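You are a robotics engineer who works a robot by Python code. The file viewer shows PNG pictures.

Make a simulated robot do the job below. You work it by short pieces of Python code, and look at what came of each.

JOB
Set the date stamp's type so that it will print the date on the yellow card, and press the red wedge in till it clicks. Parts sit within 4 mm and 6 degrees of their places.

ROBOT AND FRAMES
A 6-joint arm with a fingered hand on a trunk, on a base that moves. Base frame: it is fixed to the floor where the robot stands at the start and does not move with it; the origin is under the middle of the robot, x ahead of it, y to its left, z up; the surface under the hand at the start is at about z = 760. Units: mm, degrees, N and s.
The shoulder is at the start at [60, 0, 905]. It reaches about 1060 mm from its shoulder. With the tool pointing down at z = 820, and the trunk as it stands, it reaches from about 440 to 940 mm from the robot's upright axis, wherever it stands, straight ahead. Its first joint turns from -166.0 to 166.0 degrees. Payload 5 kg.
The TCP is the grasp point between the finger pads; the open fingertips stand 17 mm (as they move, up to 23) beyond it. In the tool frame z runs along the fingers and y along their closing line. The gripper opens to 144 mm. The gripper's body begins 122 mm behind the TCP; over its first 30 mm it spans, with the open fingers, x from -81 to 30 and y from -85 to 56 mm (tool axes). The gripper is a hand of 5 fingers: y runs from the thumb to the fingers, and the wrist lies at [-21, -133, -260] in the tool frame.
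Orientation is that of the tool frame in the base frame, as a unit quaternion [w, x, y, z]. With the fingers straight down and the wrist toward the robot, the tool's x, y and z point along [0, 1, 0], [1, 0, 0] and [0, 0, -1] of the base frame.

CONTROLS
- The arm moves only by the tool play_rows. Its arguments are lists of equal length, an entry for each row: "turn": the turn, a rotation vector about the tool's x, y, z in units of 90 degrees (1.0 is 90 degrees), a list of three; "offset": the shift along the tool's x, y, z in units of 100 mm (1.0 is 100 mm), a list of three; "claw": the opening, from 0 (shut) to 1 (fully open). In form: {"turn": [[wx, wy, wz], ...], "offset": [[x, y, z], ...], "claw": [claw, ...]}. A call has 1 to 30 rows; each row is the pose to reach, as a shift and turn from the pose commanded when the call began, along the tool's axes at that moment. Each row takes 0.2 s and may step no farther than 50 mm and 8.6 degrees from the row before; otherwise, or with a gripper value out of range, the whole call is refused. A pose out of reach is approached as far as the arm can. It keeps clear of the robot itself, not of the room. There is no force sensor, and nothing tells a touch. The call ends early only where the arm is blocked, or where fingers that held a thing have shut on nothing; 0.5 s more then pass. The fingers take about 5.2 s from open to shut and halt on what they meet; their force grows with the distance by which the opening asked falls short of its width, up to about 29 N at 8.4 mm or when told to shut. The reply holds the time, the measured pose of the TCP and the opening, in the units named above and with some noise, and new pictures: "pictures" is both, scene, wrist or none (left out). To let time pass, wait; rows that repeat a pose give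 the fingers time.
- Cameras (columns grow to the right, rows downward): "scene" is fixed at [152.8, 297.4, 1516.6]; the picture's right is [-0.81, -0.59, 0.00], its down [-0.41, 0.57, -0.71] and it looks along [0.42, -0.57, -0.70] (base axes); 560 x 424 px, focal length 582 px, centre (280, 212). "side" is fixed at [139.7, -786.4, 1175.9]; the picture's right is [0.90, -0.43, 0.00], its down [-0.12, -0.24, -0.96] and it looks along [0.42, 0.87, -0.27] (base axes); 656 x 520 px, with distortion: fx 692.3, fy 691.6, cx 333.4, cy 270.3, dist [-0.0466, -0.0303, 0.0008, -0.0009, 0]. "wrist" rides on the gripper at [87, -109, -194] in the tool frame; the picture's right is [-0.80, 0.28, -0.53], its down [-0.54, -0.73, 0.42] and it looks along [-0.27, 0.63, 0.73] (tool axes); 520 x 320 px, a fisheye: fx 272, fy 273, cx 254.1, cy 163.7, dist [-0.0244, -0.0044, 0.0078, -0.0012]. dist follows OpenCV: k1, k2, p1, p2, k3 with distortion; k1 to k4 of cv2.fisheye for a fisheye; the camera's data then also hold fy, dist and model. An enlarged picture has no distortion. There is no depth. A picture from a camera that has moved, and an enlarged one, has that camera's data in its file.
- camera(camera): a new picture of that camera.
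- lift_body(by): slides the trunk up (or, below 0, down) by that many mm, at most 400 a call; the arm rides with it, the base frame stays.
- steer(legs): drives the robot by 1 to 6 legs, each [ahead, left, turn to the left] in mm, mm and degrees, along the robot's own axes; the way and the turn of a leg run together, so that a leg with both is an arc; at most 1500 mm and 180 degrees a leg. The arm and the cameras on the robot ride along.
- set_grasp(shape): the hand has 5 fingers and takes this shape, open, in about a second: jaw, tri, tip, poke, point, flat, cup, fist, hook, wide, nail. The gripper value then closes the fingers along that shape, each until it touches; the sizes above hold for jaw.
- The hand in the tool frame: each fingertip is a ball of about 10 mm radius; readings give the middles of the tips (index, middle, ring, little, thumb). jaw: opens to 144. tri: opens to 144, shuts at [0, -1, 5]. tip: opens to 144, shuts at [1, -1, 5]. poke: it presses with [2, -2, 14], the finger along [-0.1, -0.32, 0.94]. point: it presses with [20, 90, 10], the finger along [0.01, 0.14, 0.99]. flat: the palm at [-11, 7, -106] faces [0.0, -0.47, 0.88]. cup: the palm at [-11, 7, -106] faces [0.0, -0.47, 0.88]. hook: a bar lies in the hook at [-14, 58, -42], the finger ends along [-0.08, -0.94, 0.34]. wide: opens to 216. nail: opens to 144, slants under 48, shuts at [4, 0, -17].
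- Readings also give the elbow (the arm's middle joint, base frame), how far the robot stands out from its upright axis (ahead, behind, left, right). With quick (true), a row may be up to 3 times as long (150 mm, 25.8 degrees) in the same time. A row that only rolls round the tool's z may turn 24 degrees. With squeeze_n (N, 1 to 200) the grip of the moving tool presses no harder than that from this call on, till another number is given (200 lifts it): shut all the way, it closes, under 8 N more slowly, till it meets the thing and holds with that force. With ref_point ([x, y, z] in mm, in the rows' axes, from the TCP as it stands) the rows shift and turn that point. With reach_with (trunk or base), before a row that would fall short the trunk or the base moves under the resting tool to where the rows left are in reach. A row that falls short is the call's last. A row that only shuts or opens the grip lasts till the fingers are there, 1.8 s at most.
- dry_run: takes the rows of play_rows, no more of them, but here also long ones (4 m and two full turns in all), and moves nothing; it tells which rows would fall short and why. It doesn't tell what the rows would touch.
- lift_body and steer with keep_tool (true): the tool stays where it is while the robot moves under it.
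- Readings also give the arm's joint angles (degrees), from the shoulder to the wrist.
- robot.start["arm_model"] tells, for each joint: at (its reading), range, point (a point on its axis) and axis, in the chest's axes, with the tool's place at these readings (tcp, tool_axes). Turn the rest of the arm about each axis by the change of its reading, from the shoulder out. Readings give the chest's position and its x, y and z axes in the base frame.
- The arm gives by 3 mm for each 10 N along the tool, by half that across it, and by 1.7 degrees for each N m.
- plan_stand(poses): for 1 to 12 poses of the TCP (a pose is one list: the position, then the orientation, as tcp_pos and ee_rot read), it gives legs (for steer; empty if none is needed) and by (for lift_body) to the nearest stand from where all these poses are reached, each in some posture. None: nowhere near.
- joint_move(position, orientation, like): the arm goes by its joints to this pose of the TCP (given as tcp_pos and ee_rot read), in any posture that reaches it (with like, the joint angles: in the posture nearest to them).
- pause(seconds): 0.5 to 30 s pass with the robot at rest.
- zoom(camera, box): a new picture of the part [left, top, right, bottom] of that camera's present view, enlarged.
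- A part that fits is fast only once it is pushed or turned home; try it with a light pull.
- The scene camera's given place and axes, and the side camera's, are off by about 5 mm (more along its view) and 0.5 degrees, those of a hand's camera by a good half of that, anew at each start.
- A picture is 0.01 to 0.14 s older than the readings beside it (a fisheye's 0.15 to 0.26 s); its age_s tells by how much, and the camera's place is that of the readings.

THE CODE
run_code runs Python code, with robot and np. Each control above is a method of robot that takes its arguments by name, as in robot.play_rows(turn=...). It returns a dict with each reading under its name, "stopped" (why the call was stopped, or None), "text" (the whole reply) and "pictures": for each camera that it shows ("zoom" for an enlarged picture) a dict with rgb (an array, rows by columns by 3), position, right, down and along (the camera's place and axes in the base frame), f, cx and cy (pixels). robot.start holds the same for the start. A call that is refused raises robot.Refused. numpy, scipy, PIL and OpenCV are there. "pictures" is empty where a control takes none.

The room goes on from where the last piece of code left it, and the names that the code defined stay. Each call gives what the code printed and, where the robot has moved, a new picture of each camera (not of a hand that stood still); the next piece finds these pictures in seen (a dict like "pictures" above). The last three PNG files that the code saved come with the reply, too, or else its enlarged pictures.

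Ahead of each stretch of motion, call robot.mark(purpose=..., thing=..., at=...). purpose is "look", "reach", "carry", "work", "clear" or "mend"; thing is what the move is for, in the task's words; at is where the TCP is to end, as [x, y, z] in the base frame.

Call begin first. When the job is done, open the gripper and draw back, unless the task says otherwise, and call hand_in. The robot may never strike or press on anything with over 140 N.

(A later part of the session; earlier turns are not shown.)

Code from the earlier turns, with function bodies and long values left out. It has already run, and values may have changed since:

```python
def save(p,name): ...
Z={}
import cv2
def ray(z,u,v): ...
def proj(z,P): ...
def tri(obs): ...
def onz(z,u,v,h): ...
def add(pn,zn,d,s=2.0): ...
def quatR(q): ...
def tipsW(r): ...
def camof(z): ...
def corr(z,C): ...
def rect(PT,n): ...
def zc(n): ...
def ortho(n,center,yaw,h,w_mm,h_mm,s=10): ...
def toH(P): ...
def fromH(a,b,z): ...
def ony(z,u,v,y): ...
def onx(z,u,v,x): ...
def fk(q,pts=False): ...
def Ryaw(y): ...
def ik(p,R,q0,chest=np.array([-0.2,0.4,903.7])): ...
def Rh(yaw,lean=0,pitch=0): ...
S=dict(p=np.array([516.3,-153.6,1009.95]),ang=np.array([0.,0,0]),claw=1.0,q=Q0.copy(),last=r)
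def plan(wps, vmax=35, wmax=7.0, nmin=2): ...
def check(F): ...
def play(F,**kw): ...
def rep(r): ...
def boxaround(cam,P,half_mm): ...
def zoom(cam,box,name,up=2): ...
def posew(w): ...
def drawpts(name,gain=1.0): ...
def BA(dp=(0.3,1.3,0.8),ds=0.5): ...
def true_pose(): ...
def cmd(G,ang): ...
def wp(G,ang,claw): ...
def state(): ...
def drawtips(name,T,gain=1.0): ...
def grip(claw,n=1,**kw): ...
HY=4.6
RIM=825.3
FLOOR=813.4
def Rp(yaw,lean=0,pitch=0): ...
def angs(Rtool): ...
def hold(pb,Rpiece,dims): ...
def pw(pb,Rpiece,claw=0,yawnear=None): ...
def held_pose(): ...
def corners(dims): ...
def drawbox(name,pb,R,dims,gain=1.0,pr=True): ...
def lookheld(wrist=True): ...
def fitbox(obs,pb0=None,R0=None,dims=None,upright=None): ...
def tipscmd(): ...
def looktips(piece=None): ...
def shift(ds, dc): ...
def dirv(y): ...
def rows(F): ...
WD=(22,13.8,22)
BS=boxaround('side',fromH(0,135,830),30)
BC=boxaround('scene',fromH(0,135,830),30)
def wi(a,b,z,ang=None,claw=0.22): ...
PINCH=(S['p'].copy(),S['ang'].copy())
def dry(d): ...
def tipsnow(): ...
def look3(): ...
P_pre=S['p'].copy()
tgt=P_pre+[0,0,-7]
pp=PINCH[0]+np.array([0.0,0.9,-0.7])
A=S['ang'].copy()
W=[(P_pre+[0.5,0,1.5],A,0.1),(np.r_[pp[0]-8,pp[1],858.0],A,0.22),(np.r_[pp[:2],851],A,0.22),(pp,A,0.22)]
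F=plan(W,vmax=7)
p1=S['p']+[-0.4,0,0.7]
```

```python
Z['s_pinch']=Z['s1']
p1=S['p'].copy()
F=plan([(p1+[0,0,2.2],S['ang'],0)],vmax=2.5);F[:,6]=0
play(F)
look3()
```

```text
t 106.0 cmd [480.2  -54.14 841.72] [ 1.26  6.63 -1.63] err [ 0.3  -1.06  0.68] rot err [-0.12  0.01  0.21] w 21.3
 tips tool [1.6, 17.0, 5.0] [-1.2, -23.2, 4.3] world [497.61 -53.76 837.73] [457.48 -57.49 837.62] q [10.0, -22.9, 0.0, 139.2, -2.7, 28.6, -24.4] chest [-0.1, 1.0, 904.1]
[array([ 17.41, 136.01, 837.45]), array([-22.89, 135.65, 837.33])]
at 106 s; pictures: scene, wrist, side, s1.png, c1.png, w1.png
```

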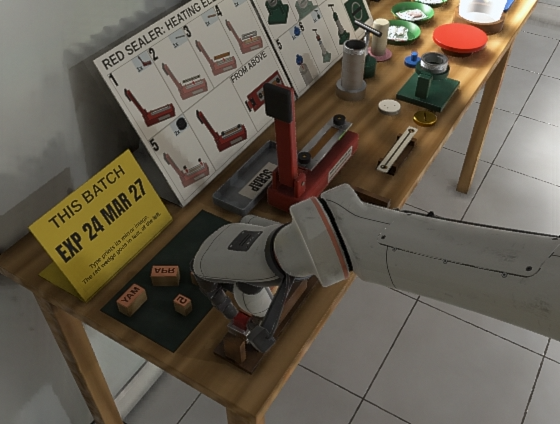

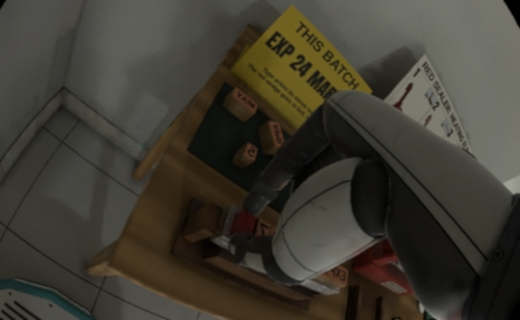

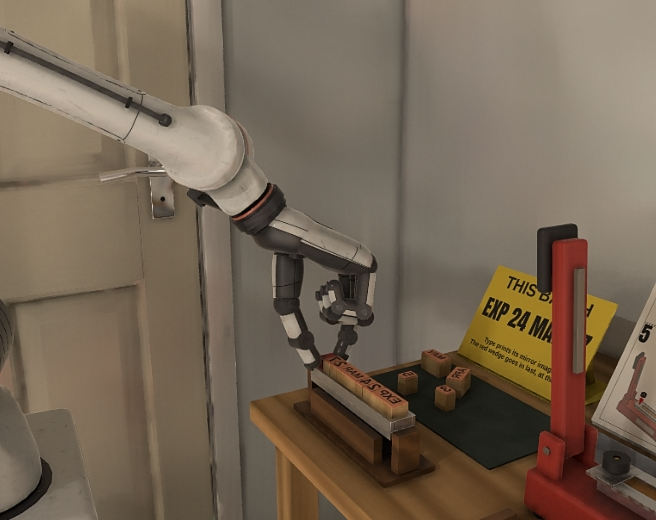

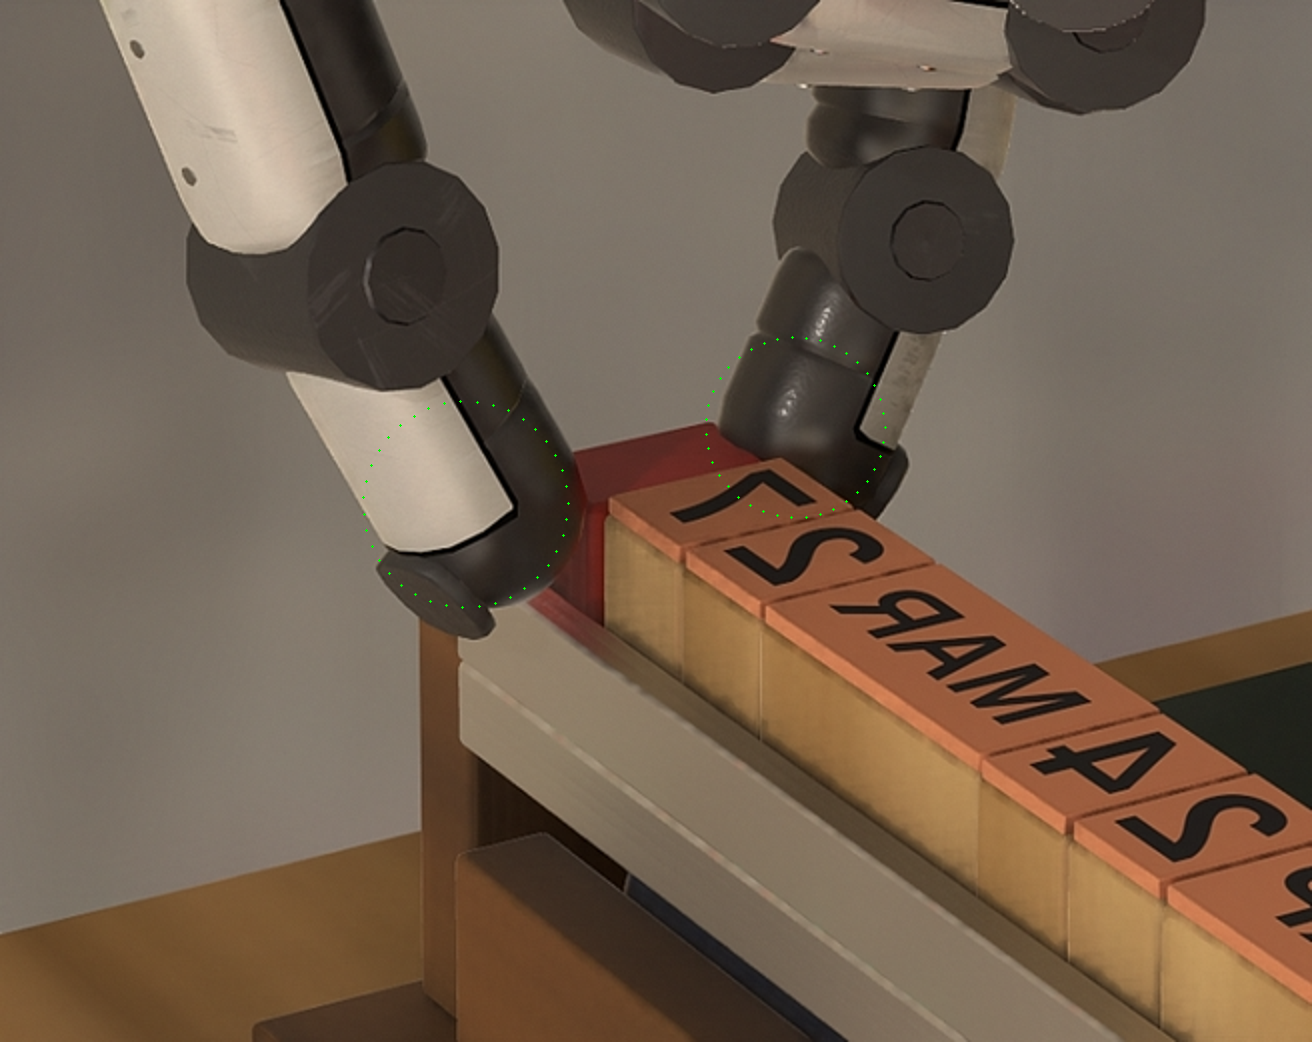

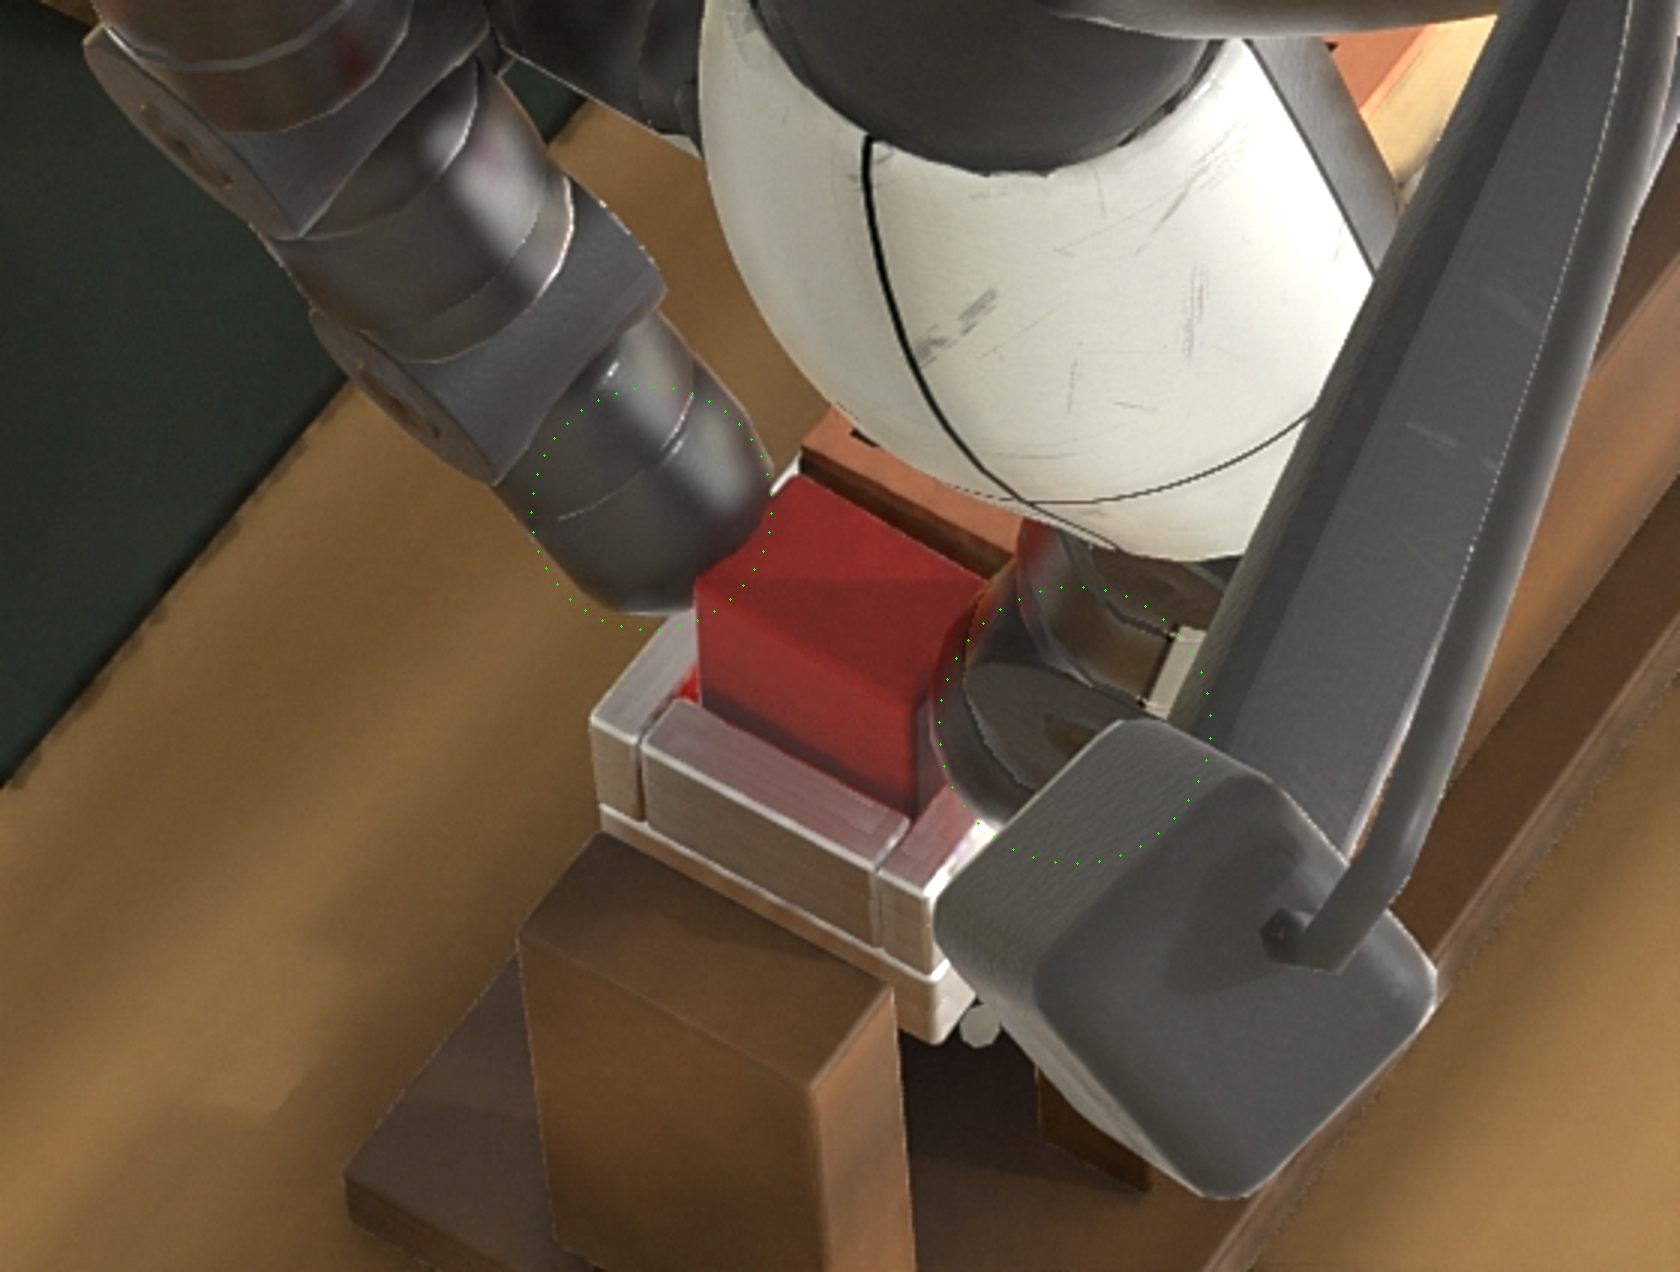

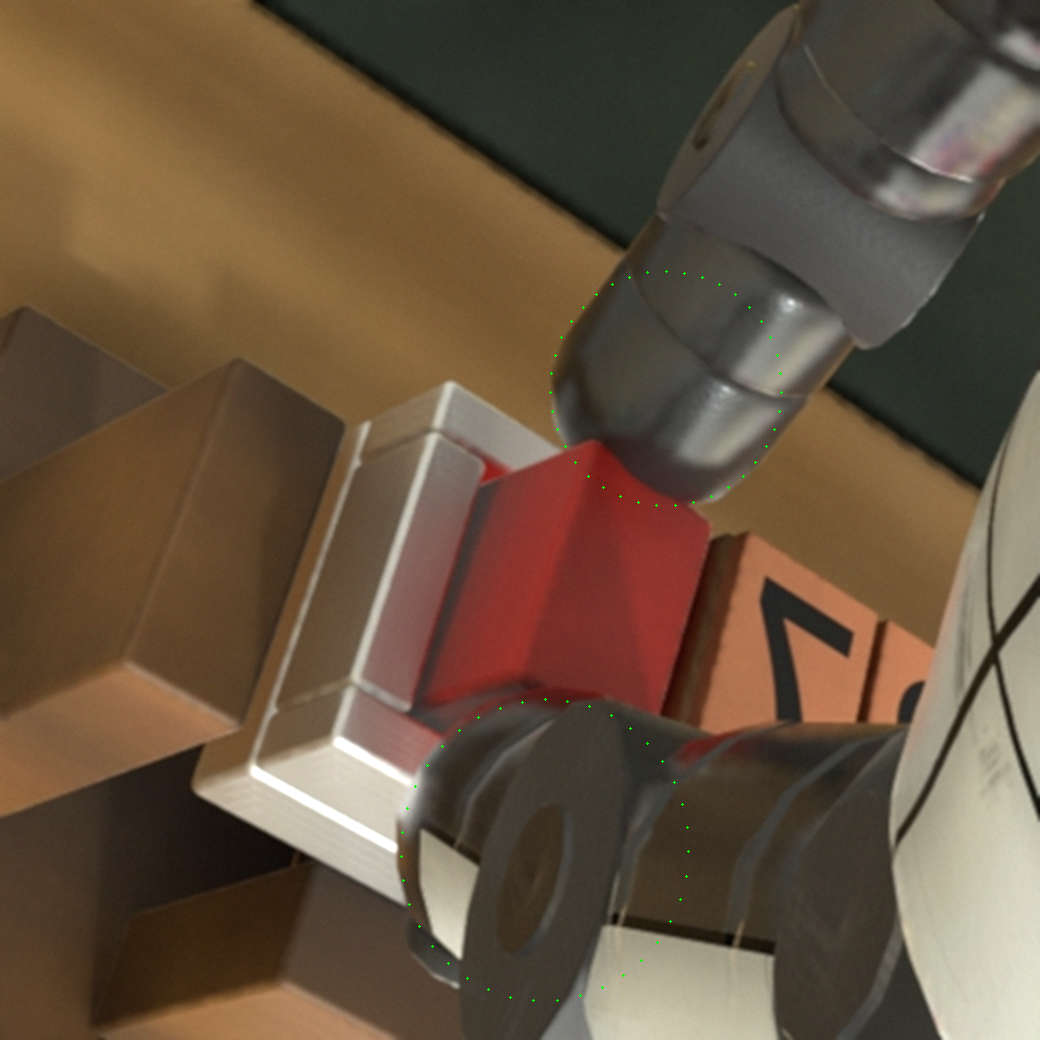

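```python
pb,Rw=fitbox(dict(s1={'FL':(710,421)},c1={'FL':(695,579),'FR':(795,474),'NL':(917,702)}),fromH(-1,135,FLOOR+2.4),Rp(HY),WD)
hold(pb,Rw,WD)
tgt=S['p']+[0,0,25]
robot.mark(purpose='mend',thing='red wedge',at=[float(x) for x in tgt])
F=plan([(tgt,S['ang'],0)],vmax=6);F[:,6]=0
play(F,squeeze_n=5)
lookheld()
```

```text
rms 0.61 max 1.7 pb [479.43 -54.47 816.14] slot [ -1.48 135.5  816.14] rot about a,b,z [ 3.39  1.1  -1.48] wrist off [0. 0. 0.]
 bottom corners [array([  9.7, 142.1, 816.3]), array([  9.3, 128.3, 815.5]), array([-12.7, 128.9, 816. ]), array([-12.3, 142.7, 816.8])]
t 107.6 cmd [480.2  -54.14 866.72] [ 1.26  6.63 -1.63] err [-0.1  -0.66  0.48] rot err [-0.2  -0.08  0.22] w 16.7
 tips tool [2.3, 15.8, 5.2] [-2.6, -22.6, 4.2] world [496.01 -52.72 862.23] [457.71 -58.46 862.67] q [9.8, -24.6, 0.0, 136.8, -4.9, 33.3, -24.6] chest [-0.1, 1.0, 904.1]
sh: FL 725 379; bFL 716 565; FR 785 426; bFR 775 614; NR 604 458; bNR 595 649; NL 545 410; bNL 537 599; 
ch: FL 678 534; bFL 689 713; FR 778 425; bFR 787 604; NR 1002 542; bNR 1007 721; NL 903 654; bNL 910 832; 
wh: FL 616 317; bFL 449 379; FR 728 399; bFR 558 455; NR 668 632; bNR 492 678; NL 548 550; bNL 375 602;
at 108 s; pictures: scene, wrist, side, sh.png, ch.png, wh.png
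```

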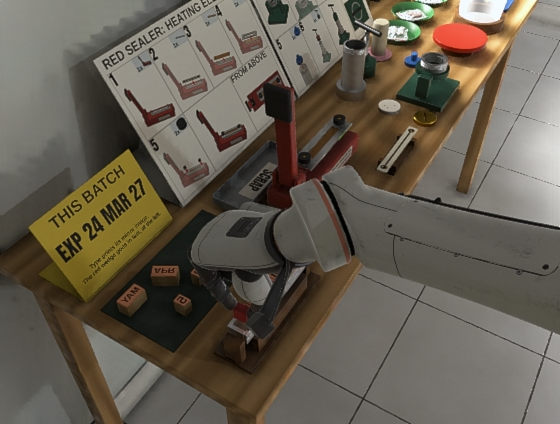

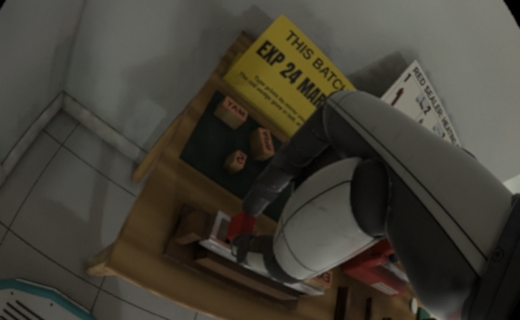

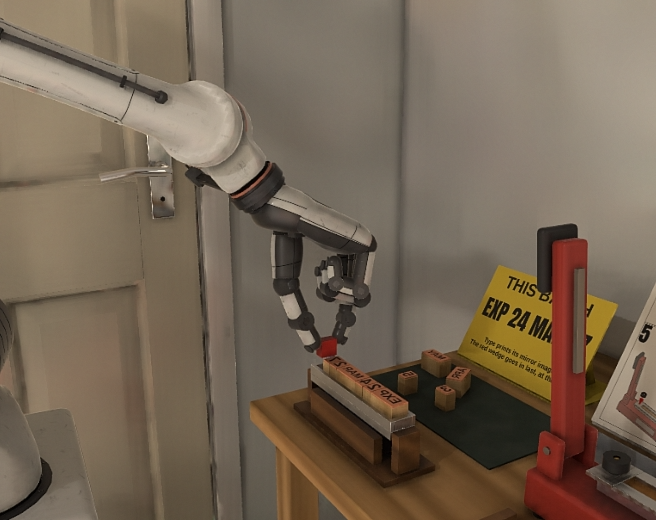

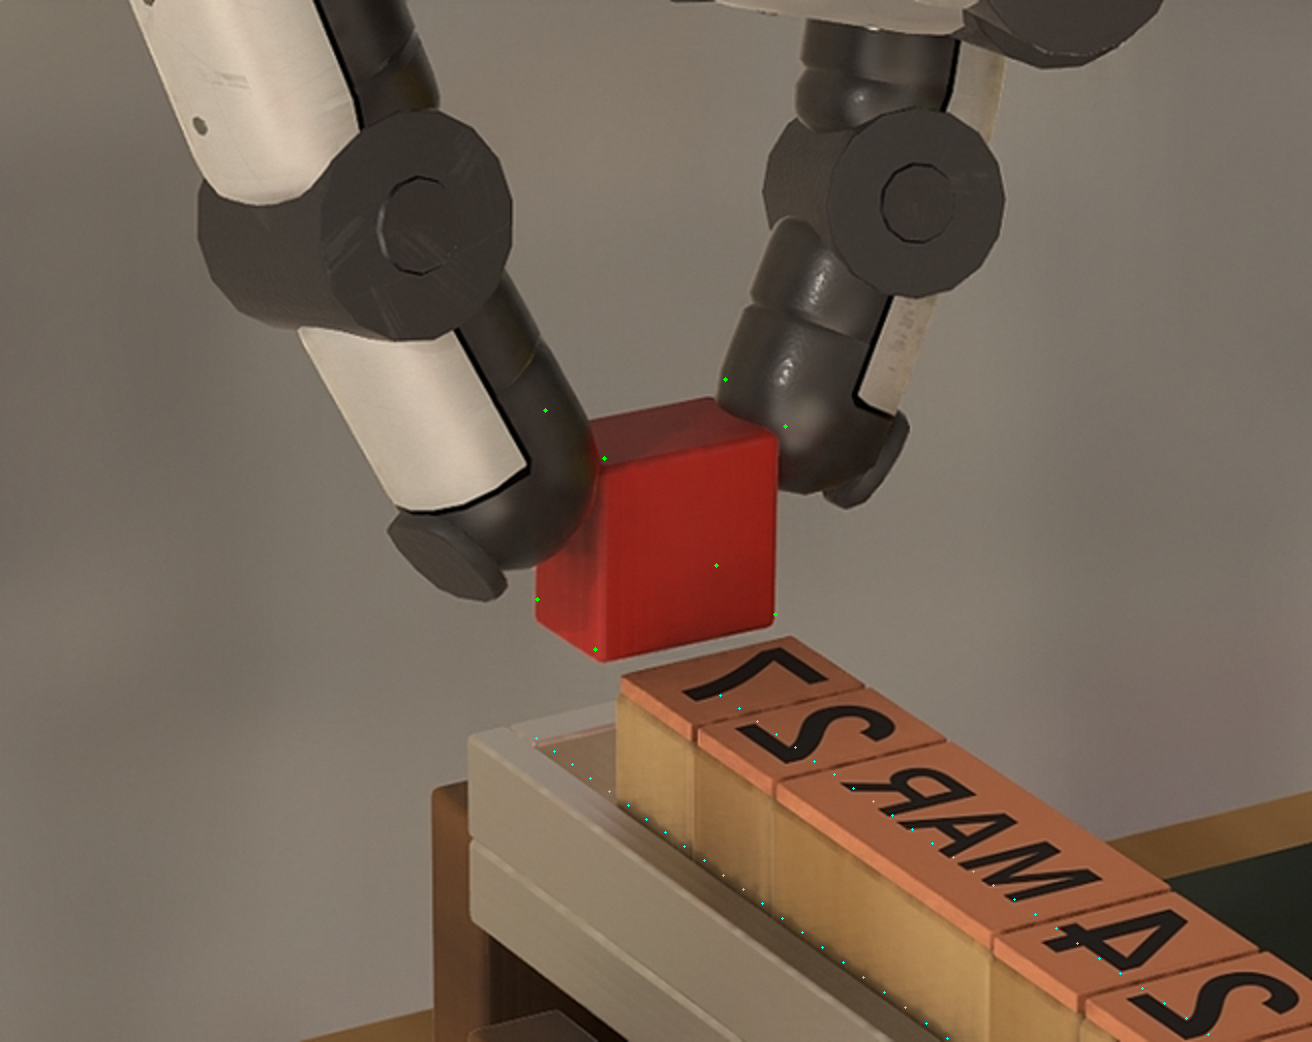

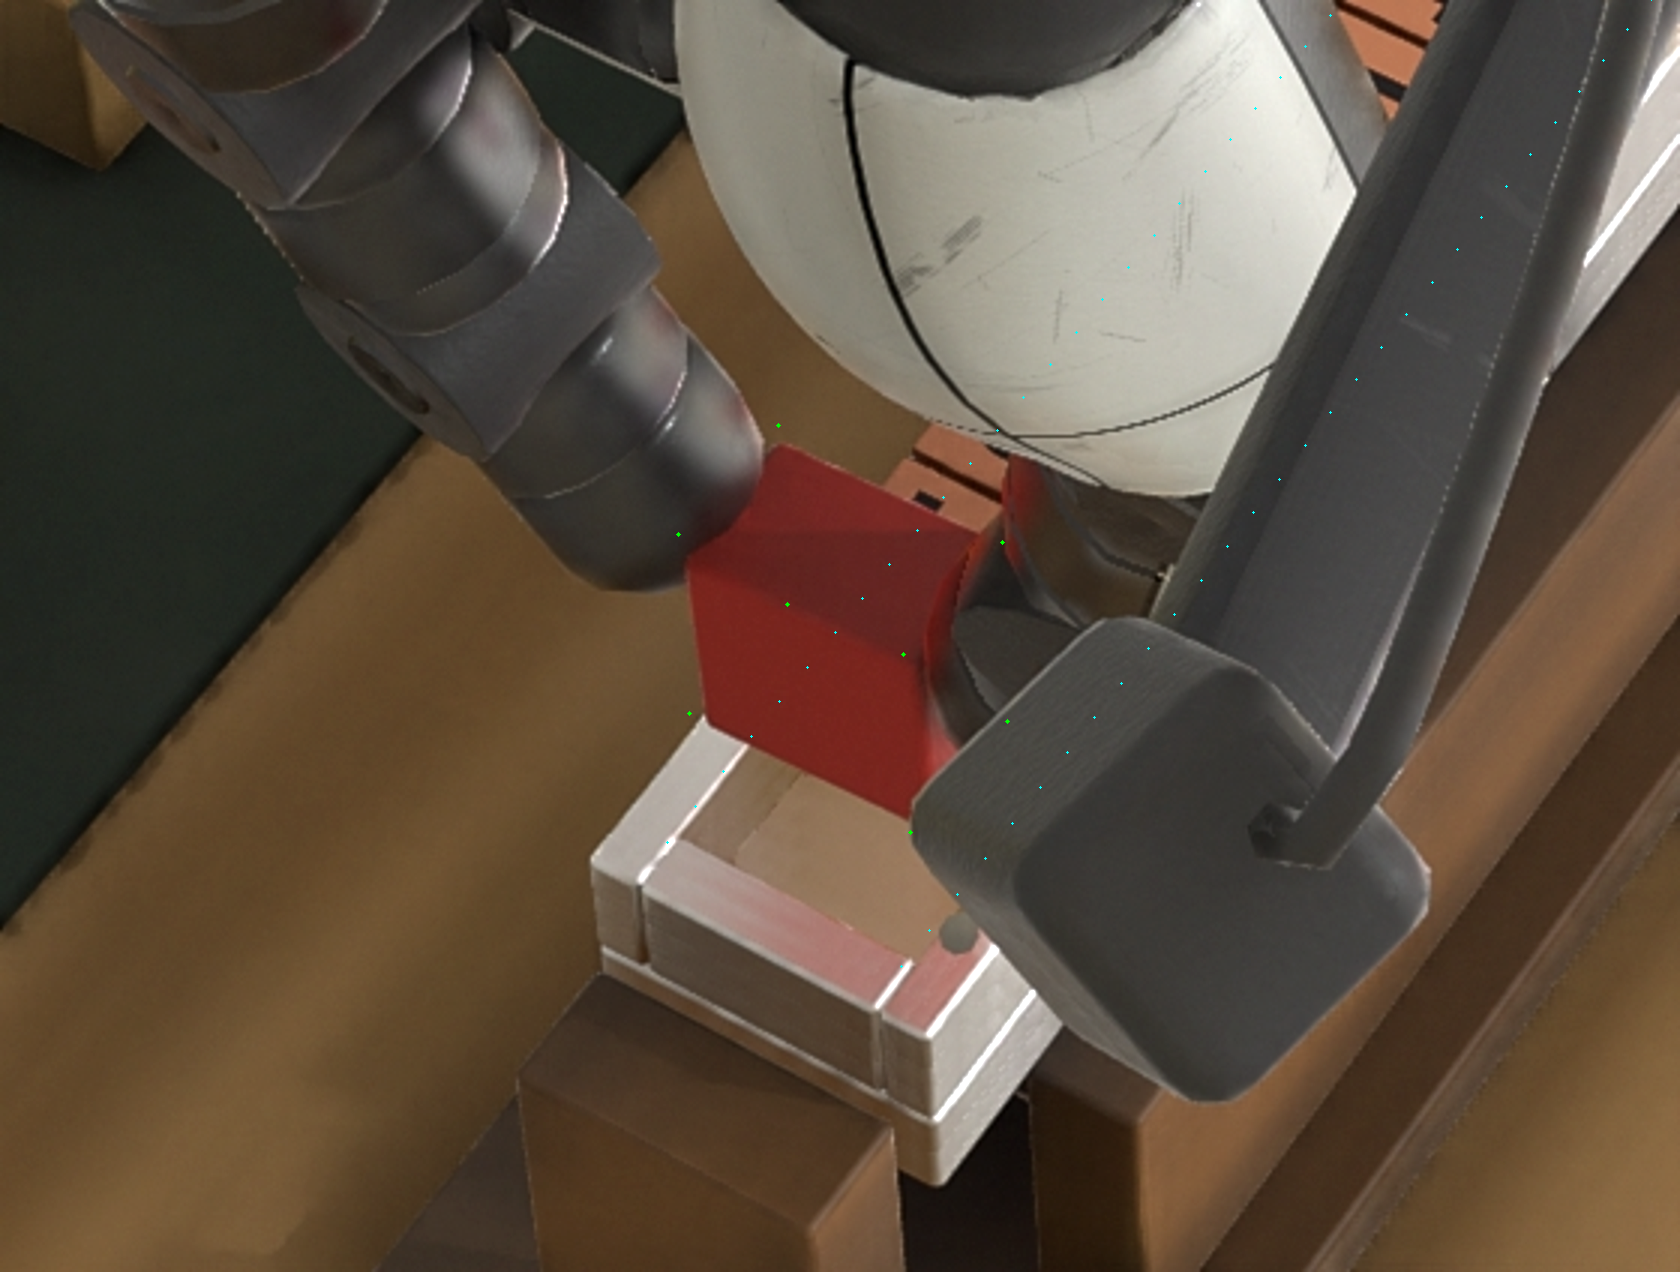

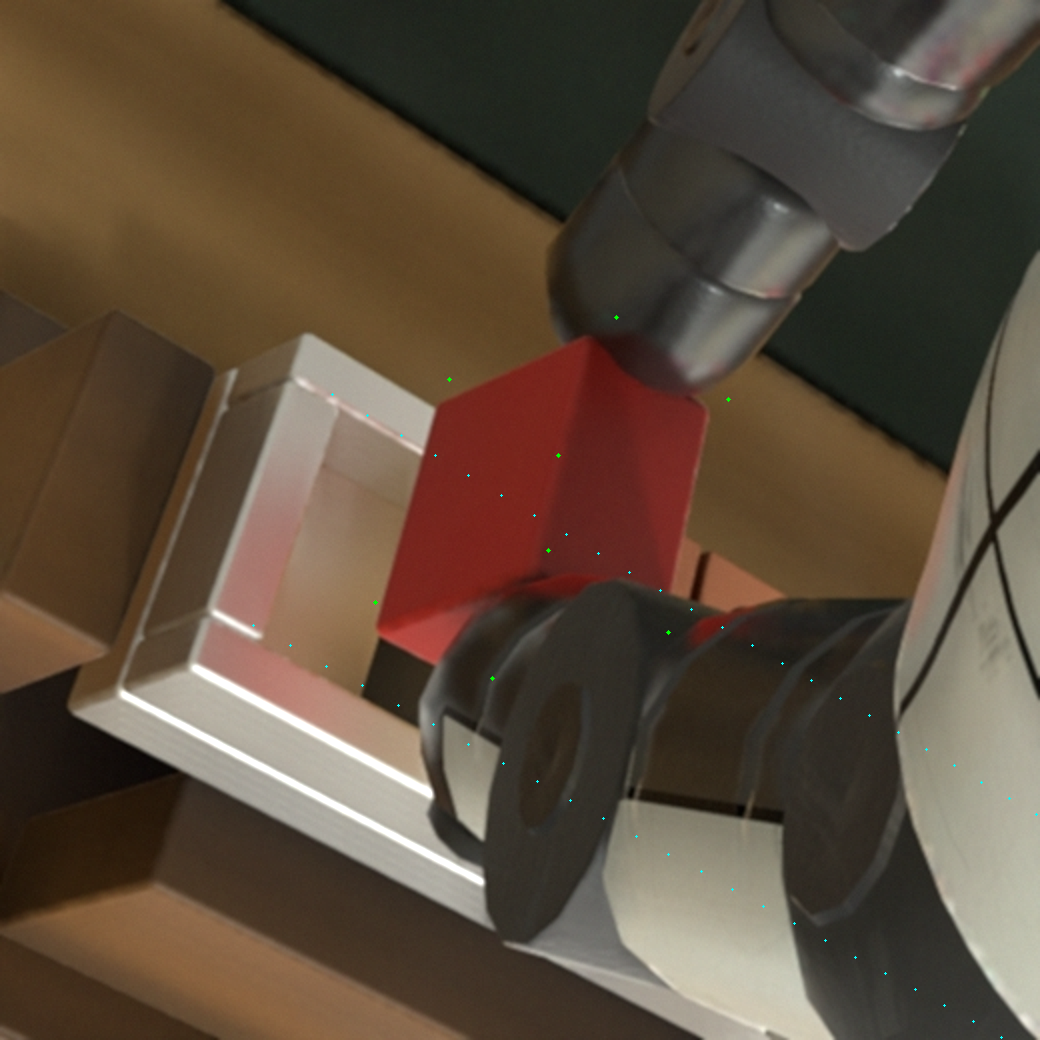

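```python
pb,Rw=fitbox(dict(sh={'FL':(712,396),'FR':(778,436),'NR':(605,466),'bNL':(535,621),'bNR':(601,663),'bFR':(775,626)},ch={'FL':(686,560),'FR':(780,441),'bFL':(706,722)},wh={'FL':(590,334),'FR':(710,408),'bFL':(437,407),'bNL':(376,635)}))
hold(pb,Rw,WD)
# holder's left-end corners
for nm,uv in (('far',(590,858)),('near',(930,1036))):
    print(nm,toH(onz(zc('ch'),*uv,RIM)))
for nm,uv in (('far0',(578,717)),('near0',(917,893))):
    print(nm,toH(onz(zc('c_before'),*uv,RIM)))
zoom('scene',BC,'c2',3);zoom('side',BS,'s2')
def shift(n0,n1,box):
    l,t,r,b=box
    g=lambda n:cv2.GaussianBlur(Z[n]['rgb'][...,1].astype('float32'),(0,0),1.5)
    m=cv2.matchTemplate(g(n1)[t-40:b+40,l-40:r+40],g(n0)[t:b,l:r],cv2.TM_CCOEFF_NORMED)
    j,i=np.unravel_index(m.argmax(),m.shape);return i-40,j-40,round(float(m.max()),2)
print(shift('c_before','c2',(570,690,660,790)),shift('c_before','c2',(850,850,925,960)),shift('s_before','s2',(660,470,1100,720)))
def hshift(cs,ss):
    P=fromH(0,145,RIM);J=[]
    for n in ('c_before','s_before'):
        z=zc(n);J.append(np.array([proj(z,fromH(1,145,RIM))[0]-proj(z,P)[0],proj(z,fromH(0,146,RIM))[0]-proj(z,P)[0],proj(z,fromH(0,145,RIM+1))[0]-proj(z,P)[0]]).T)
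    return np.linalg.lstsq(np.vstack(J),np.r_[cs[:2],ss[:2]],rcond=None)[0]
print(hshift(shift('c_before','c2',(570,690,660,790)),shift('s_before','s2',(660,470,860,540))))
```

```text
rms 0.64 max 1.8 pb [478.6  -55.94 839.89] slot [ -2.42 134.11 839.89] rot about a,b,z [-0.46  1.63  1.55] wrist off [-0.1  -0.24 -0.75]
 bottom corners [array([  8.4, 141.3, 839.5]), array([  8.8, 127.5, 839.6]), array([-13.2, 126.9, 840.3]), array([-13.6, 140.7, 840.2])]
far [ 15.66 148.5  825.3 ]
near [-16.99 148.29 825.3 ]
far0 [ 16.47 149.02 825.3 ]
near0 [-16.03 148.69 825.3 ]
(np.int64(14), np.int64(-2), 0.61) (np.int64(15), np.int64(1), 0.88) (np.int64(-4), np.int64(3), 0.61)
[-2.14 -0.23 -0.18]
at 108 s; pictures: c2.png, s2.png
```

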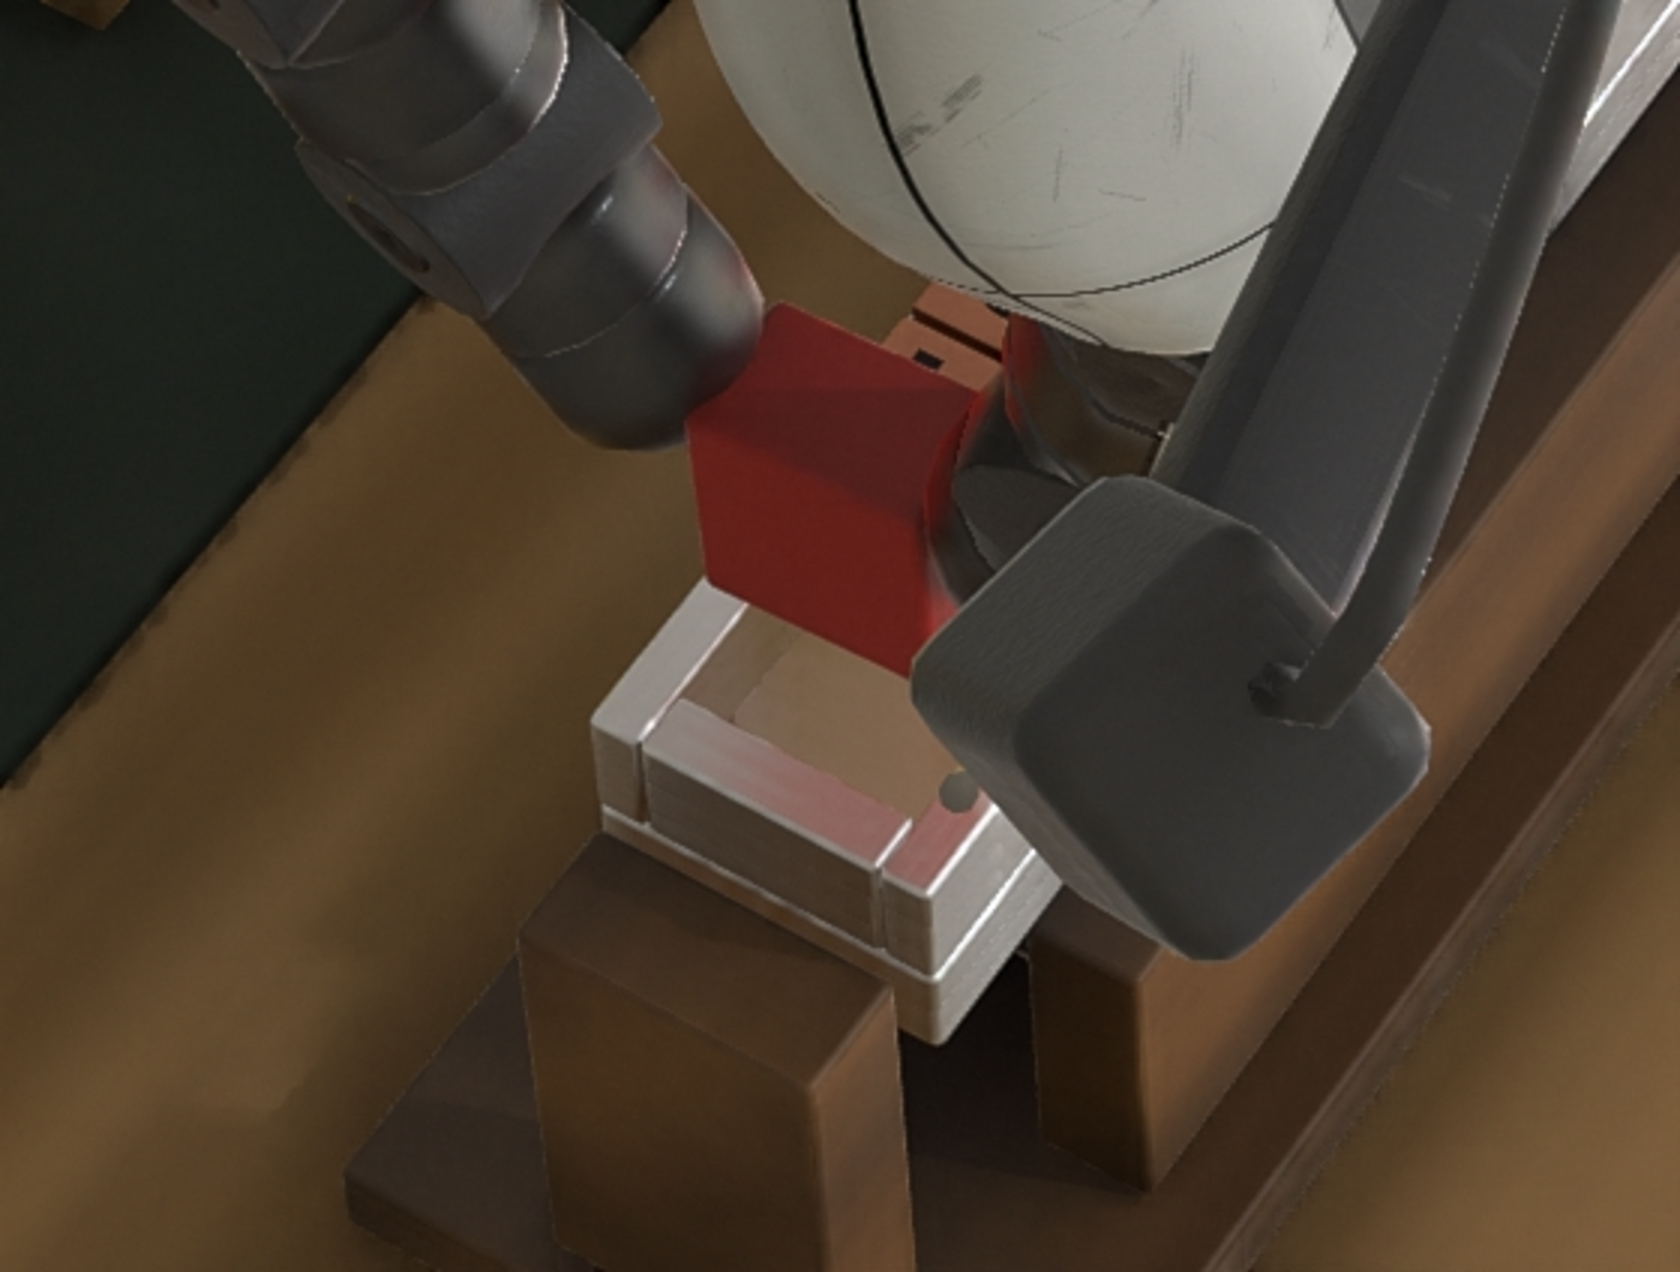

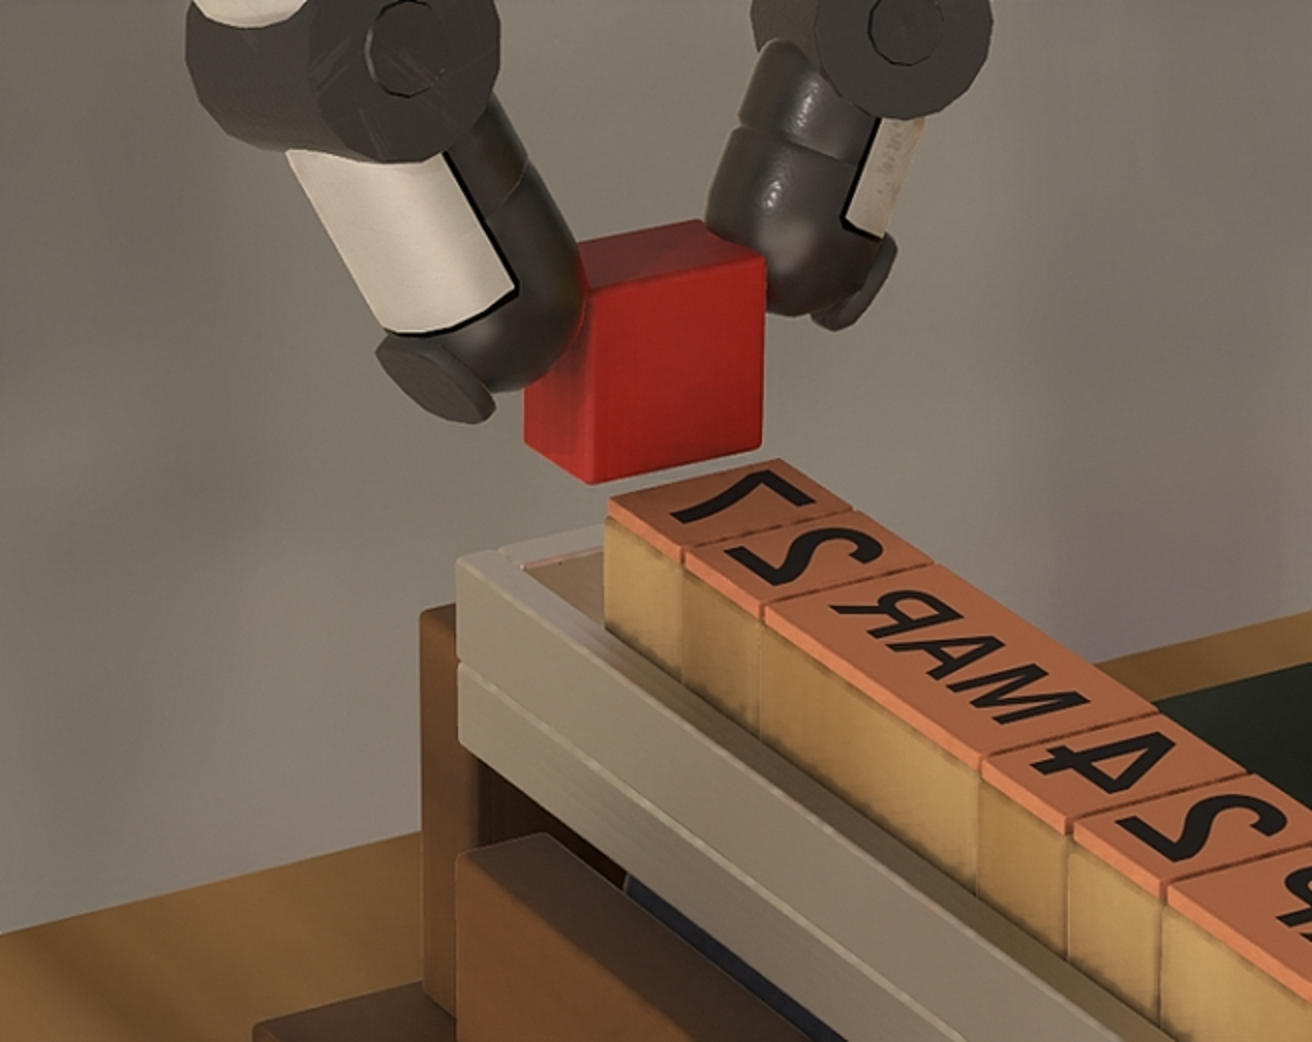

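```python
Rr=Rp(HY+0.5)
W=[pw(fromH(-1.6,135.1,838),Rr),pw(fromH(-1.3,135.1,RIM+1.3),Rr)]
robot.mark(purpose='carry',thing='red wedge',at=[float(x) for x in pw(fromH(-1.1,135.2,FLOOR+2.5),Rr)[0]])
F=plan(W,vmax=5,wmax=2);F[:,6]=0
print(F)
play(F)
lookheld()
```

```text
[[480.2  -53.98 866.64   1.04   6.51  -1.96   0.  ]
 [480.22 -53.52 865.78   0.37   6.16  -2.95   0.  ]
 [480.3  -53.37 861.81   0.18   6.06  -3.22   0.  ]
 [480.41 -53.36 857.65   0.18   6.06  -3.22   0.  ]
 [480.5  -53.36 854.52   0.18   6.06  -3.22   0.  ]
 [480.53 -53.36 853.48   0.18   6.06  -3.22   0.  ]]
t 109.0 cmd [480.53 -53.36 853.48] [ 0.18  6.06 -3.22] err [ 0.57 -0.24  1.42] rot err [ 0.13  0.07 -0.01] w 16.7
 tips tool [2.3, 15.8, 5.2] [-2.6, -22.6, 4.2] world [497.17 -51.8  850.37] [458.76 -56.68 849.75] q [10.0, -24.6, 0.0, 139.2, -2.9, 29.0, -22.7] chest [-0.1, 1.0, 904.1]
sh: FL 715 374; bFL 715 563; FR 779 415; bFR 779 606; NR 602 455; bNR 603 648; NL 540 413; bNL 541 604; 
ch: FL 684 554; bFL 700 716; FR 778 436; bFR 792 598; NR 1005 550; bNR 1015 712; NL 912 671; bNL 924 831; 
wh: FL 576 326; bFL 424 398; FR 698 398; bFR 542 464; NR 648 637; bNR 487 692; NL 518 566; bNL 361 627;
at 109 s; pictures: scene, wrist, side, sh.png, ch.png, wh.png
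```

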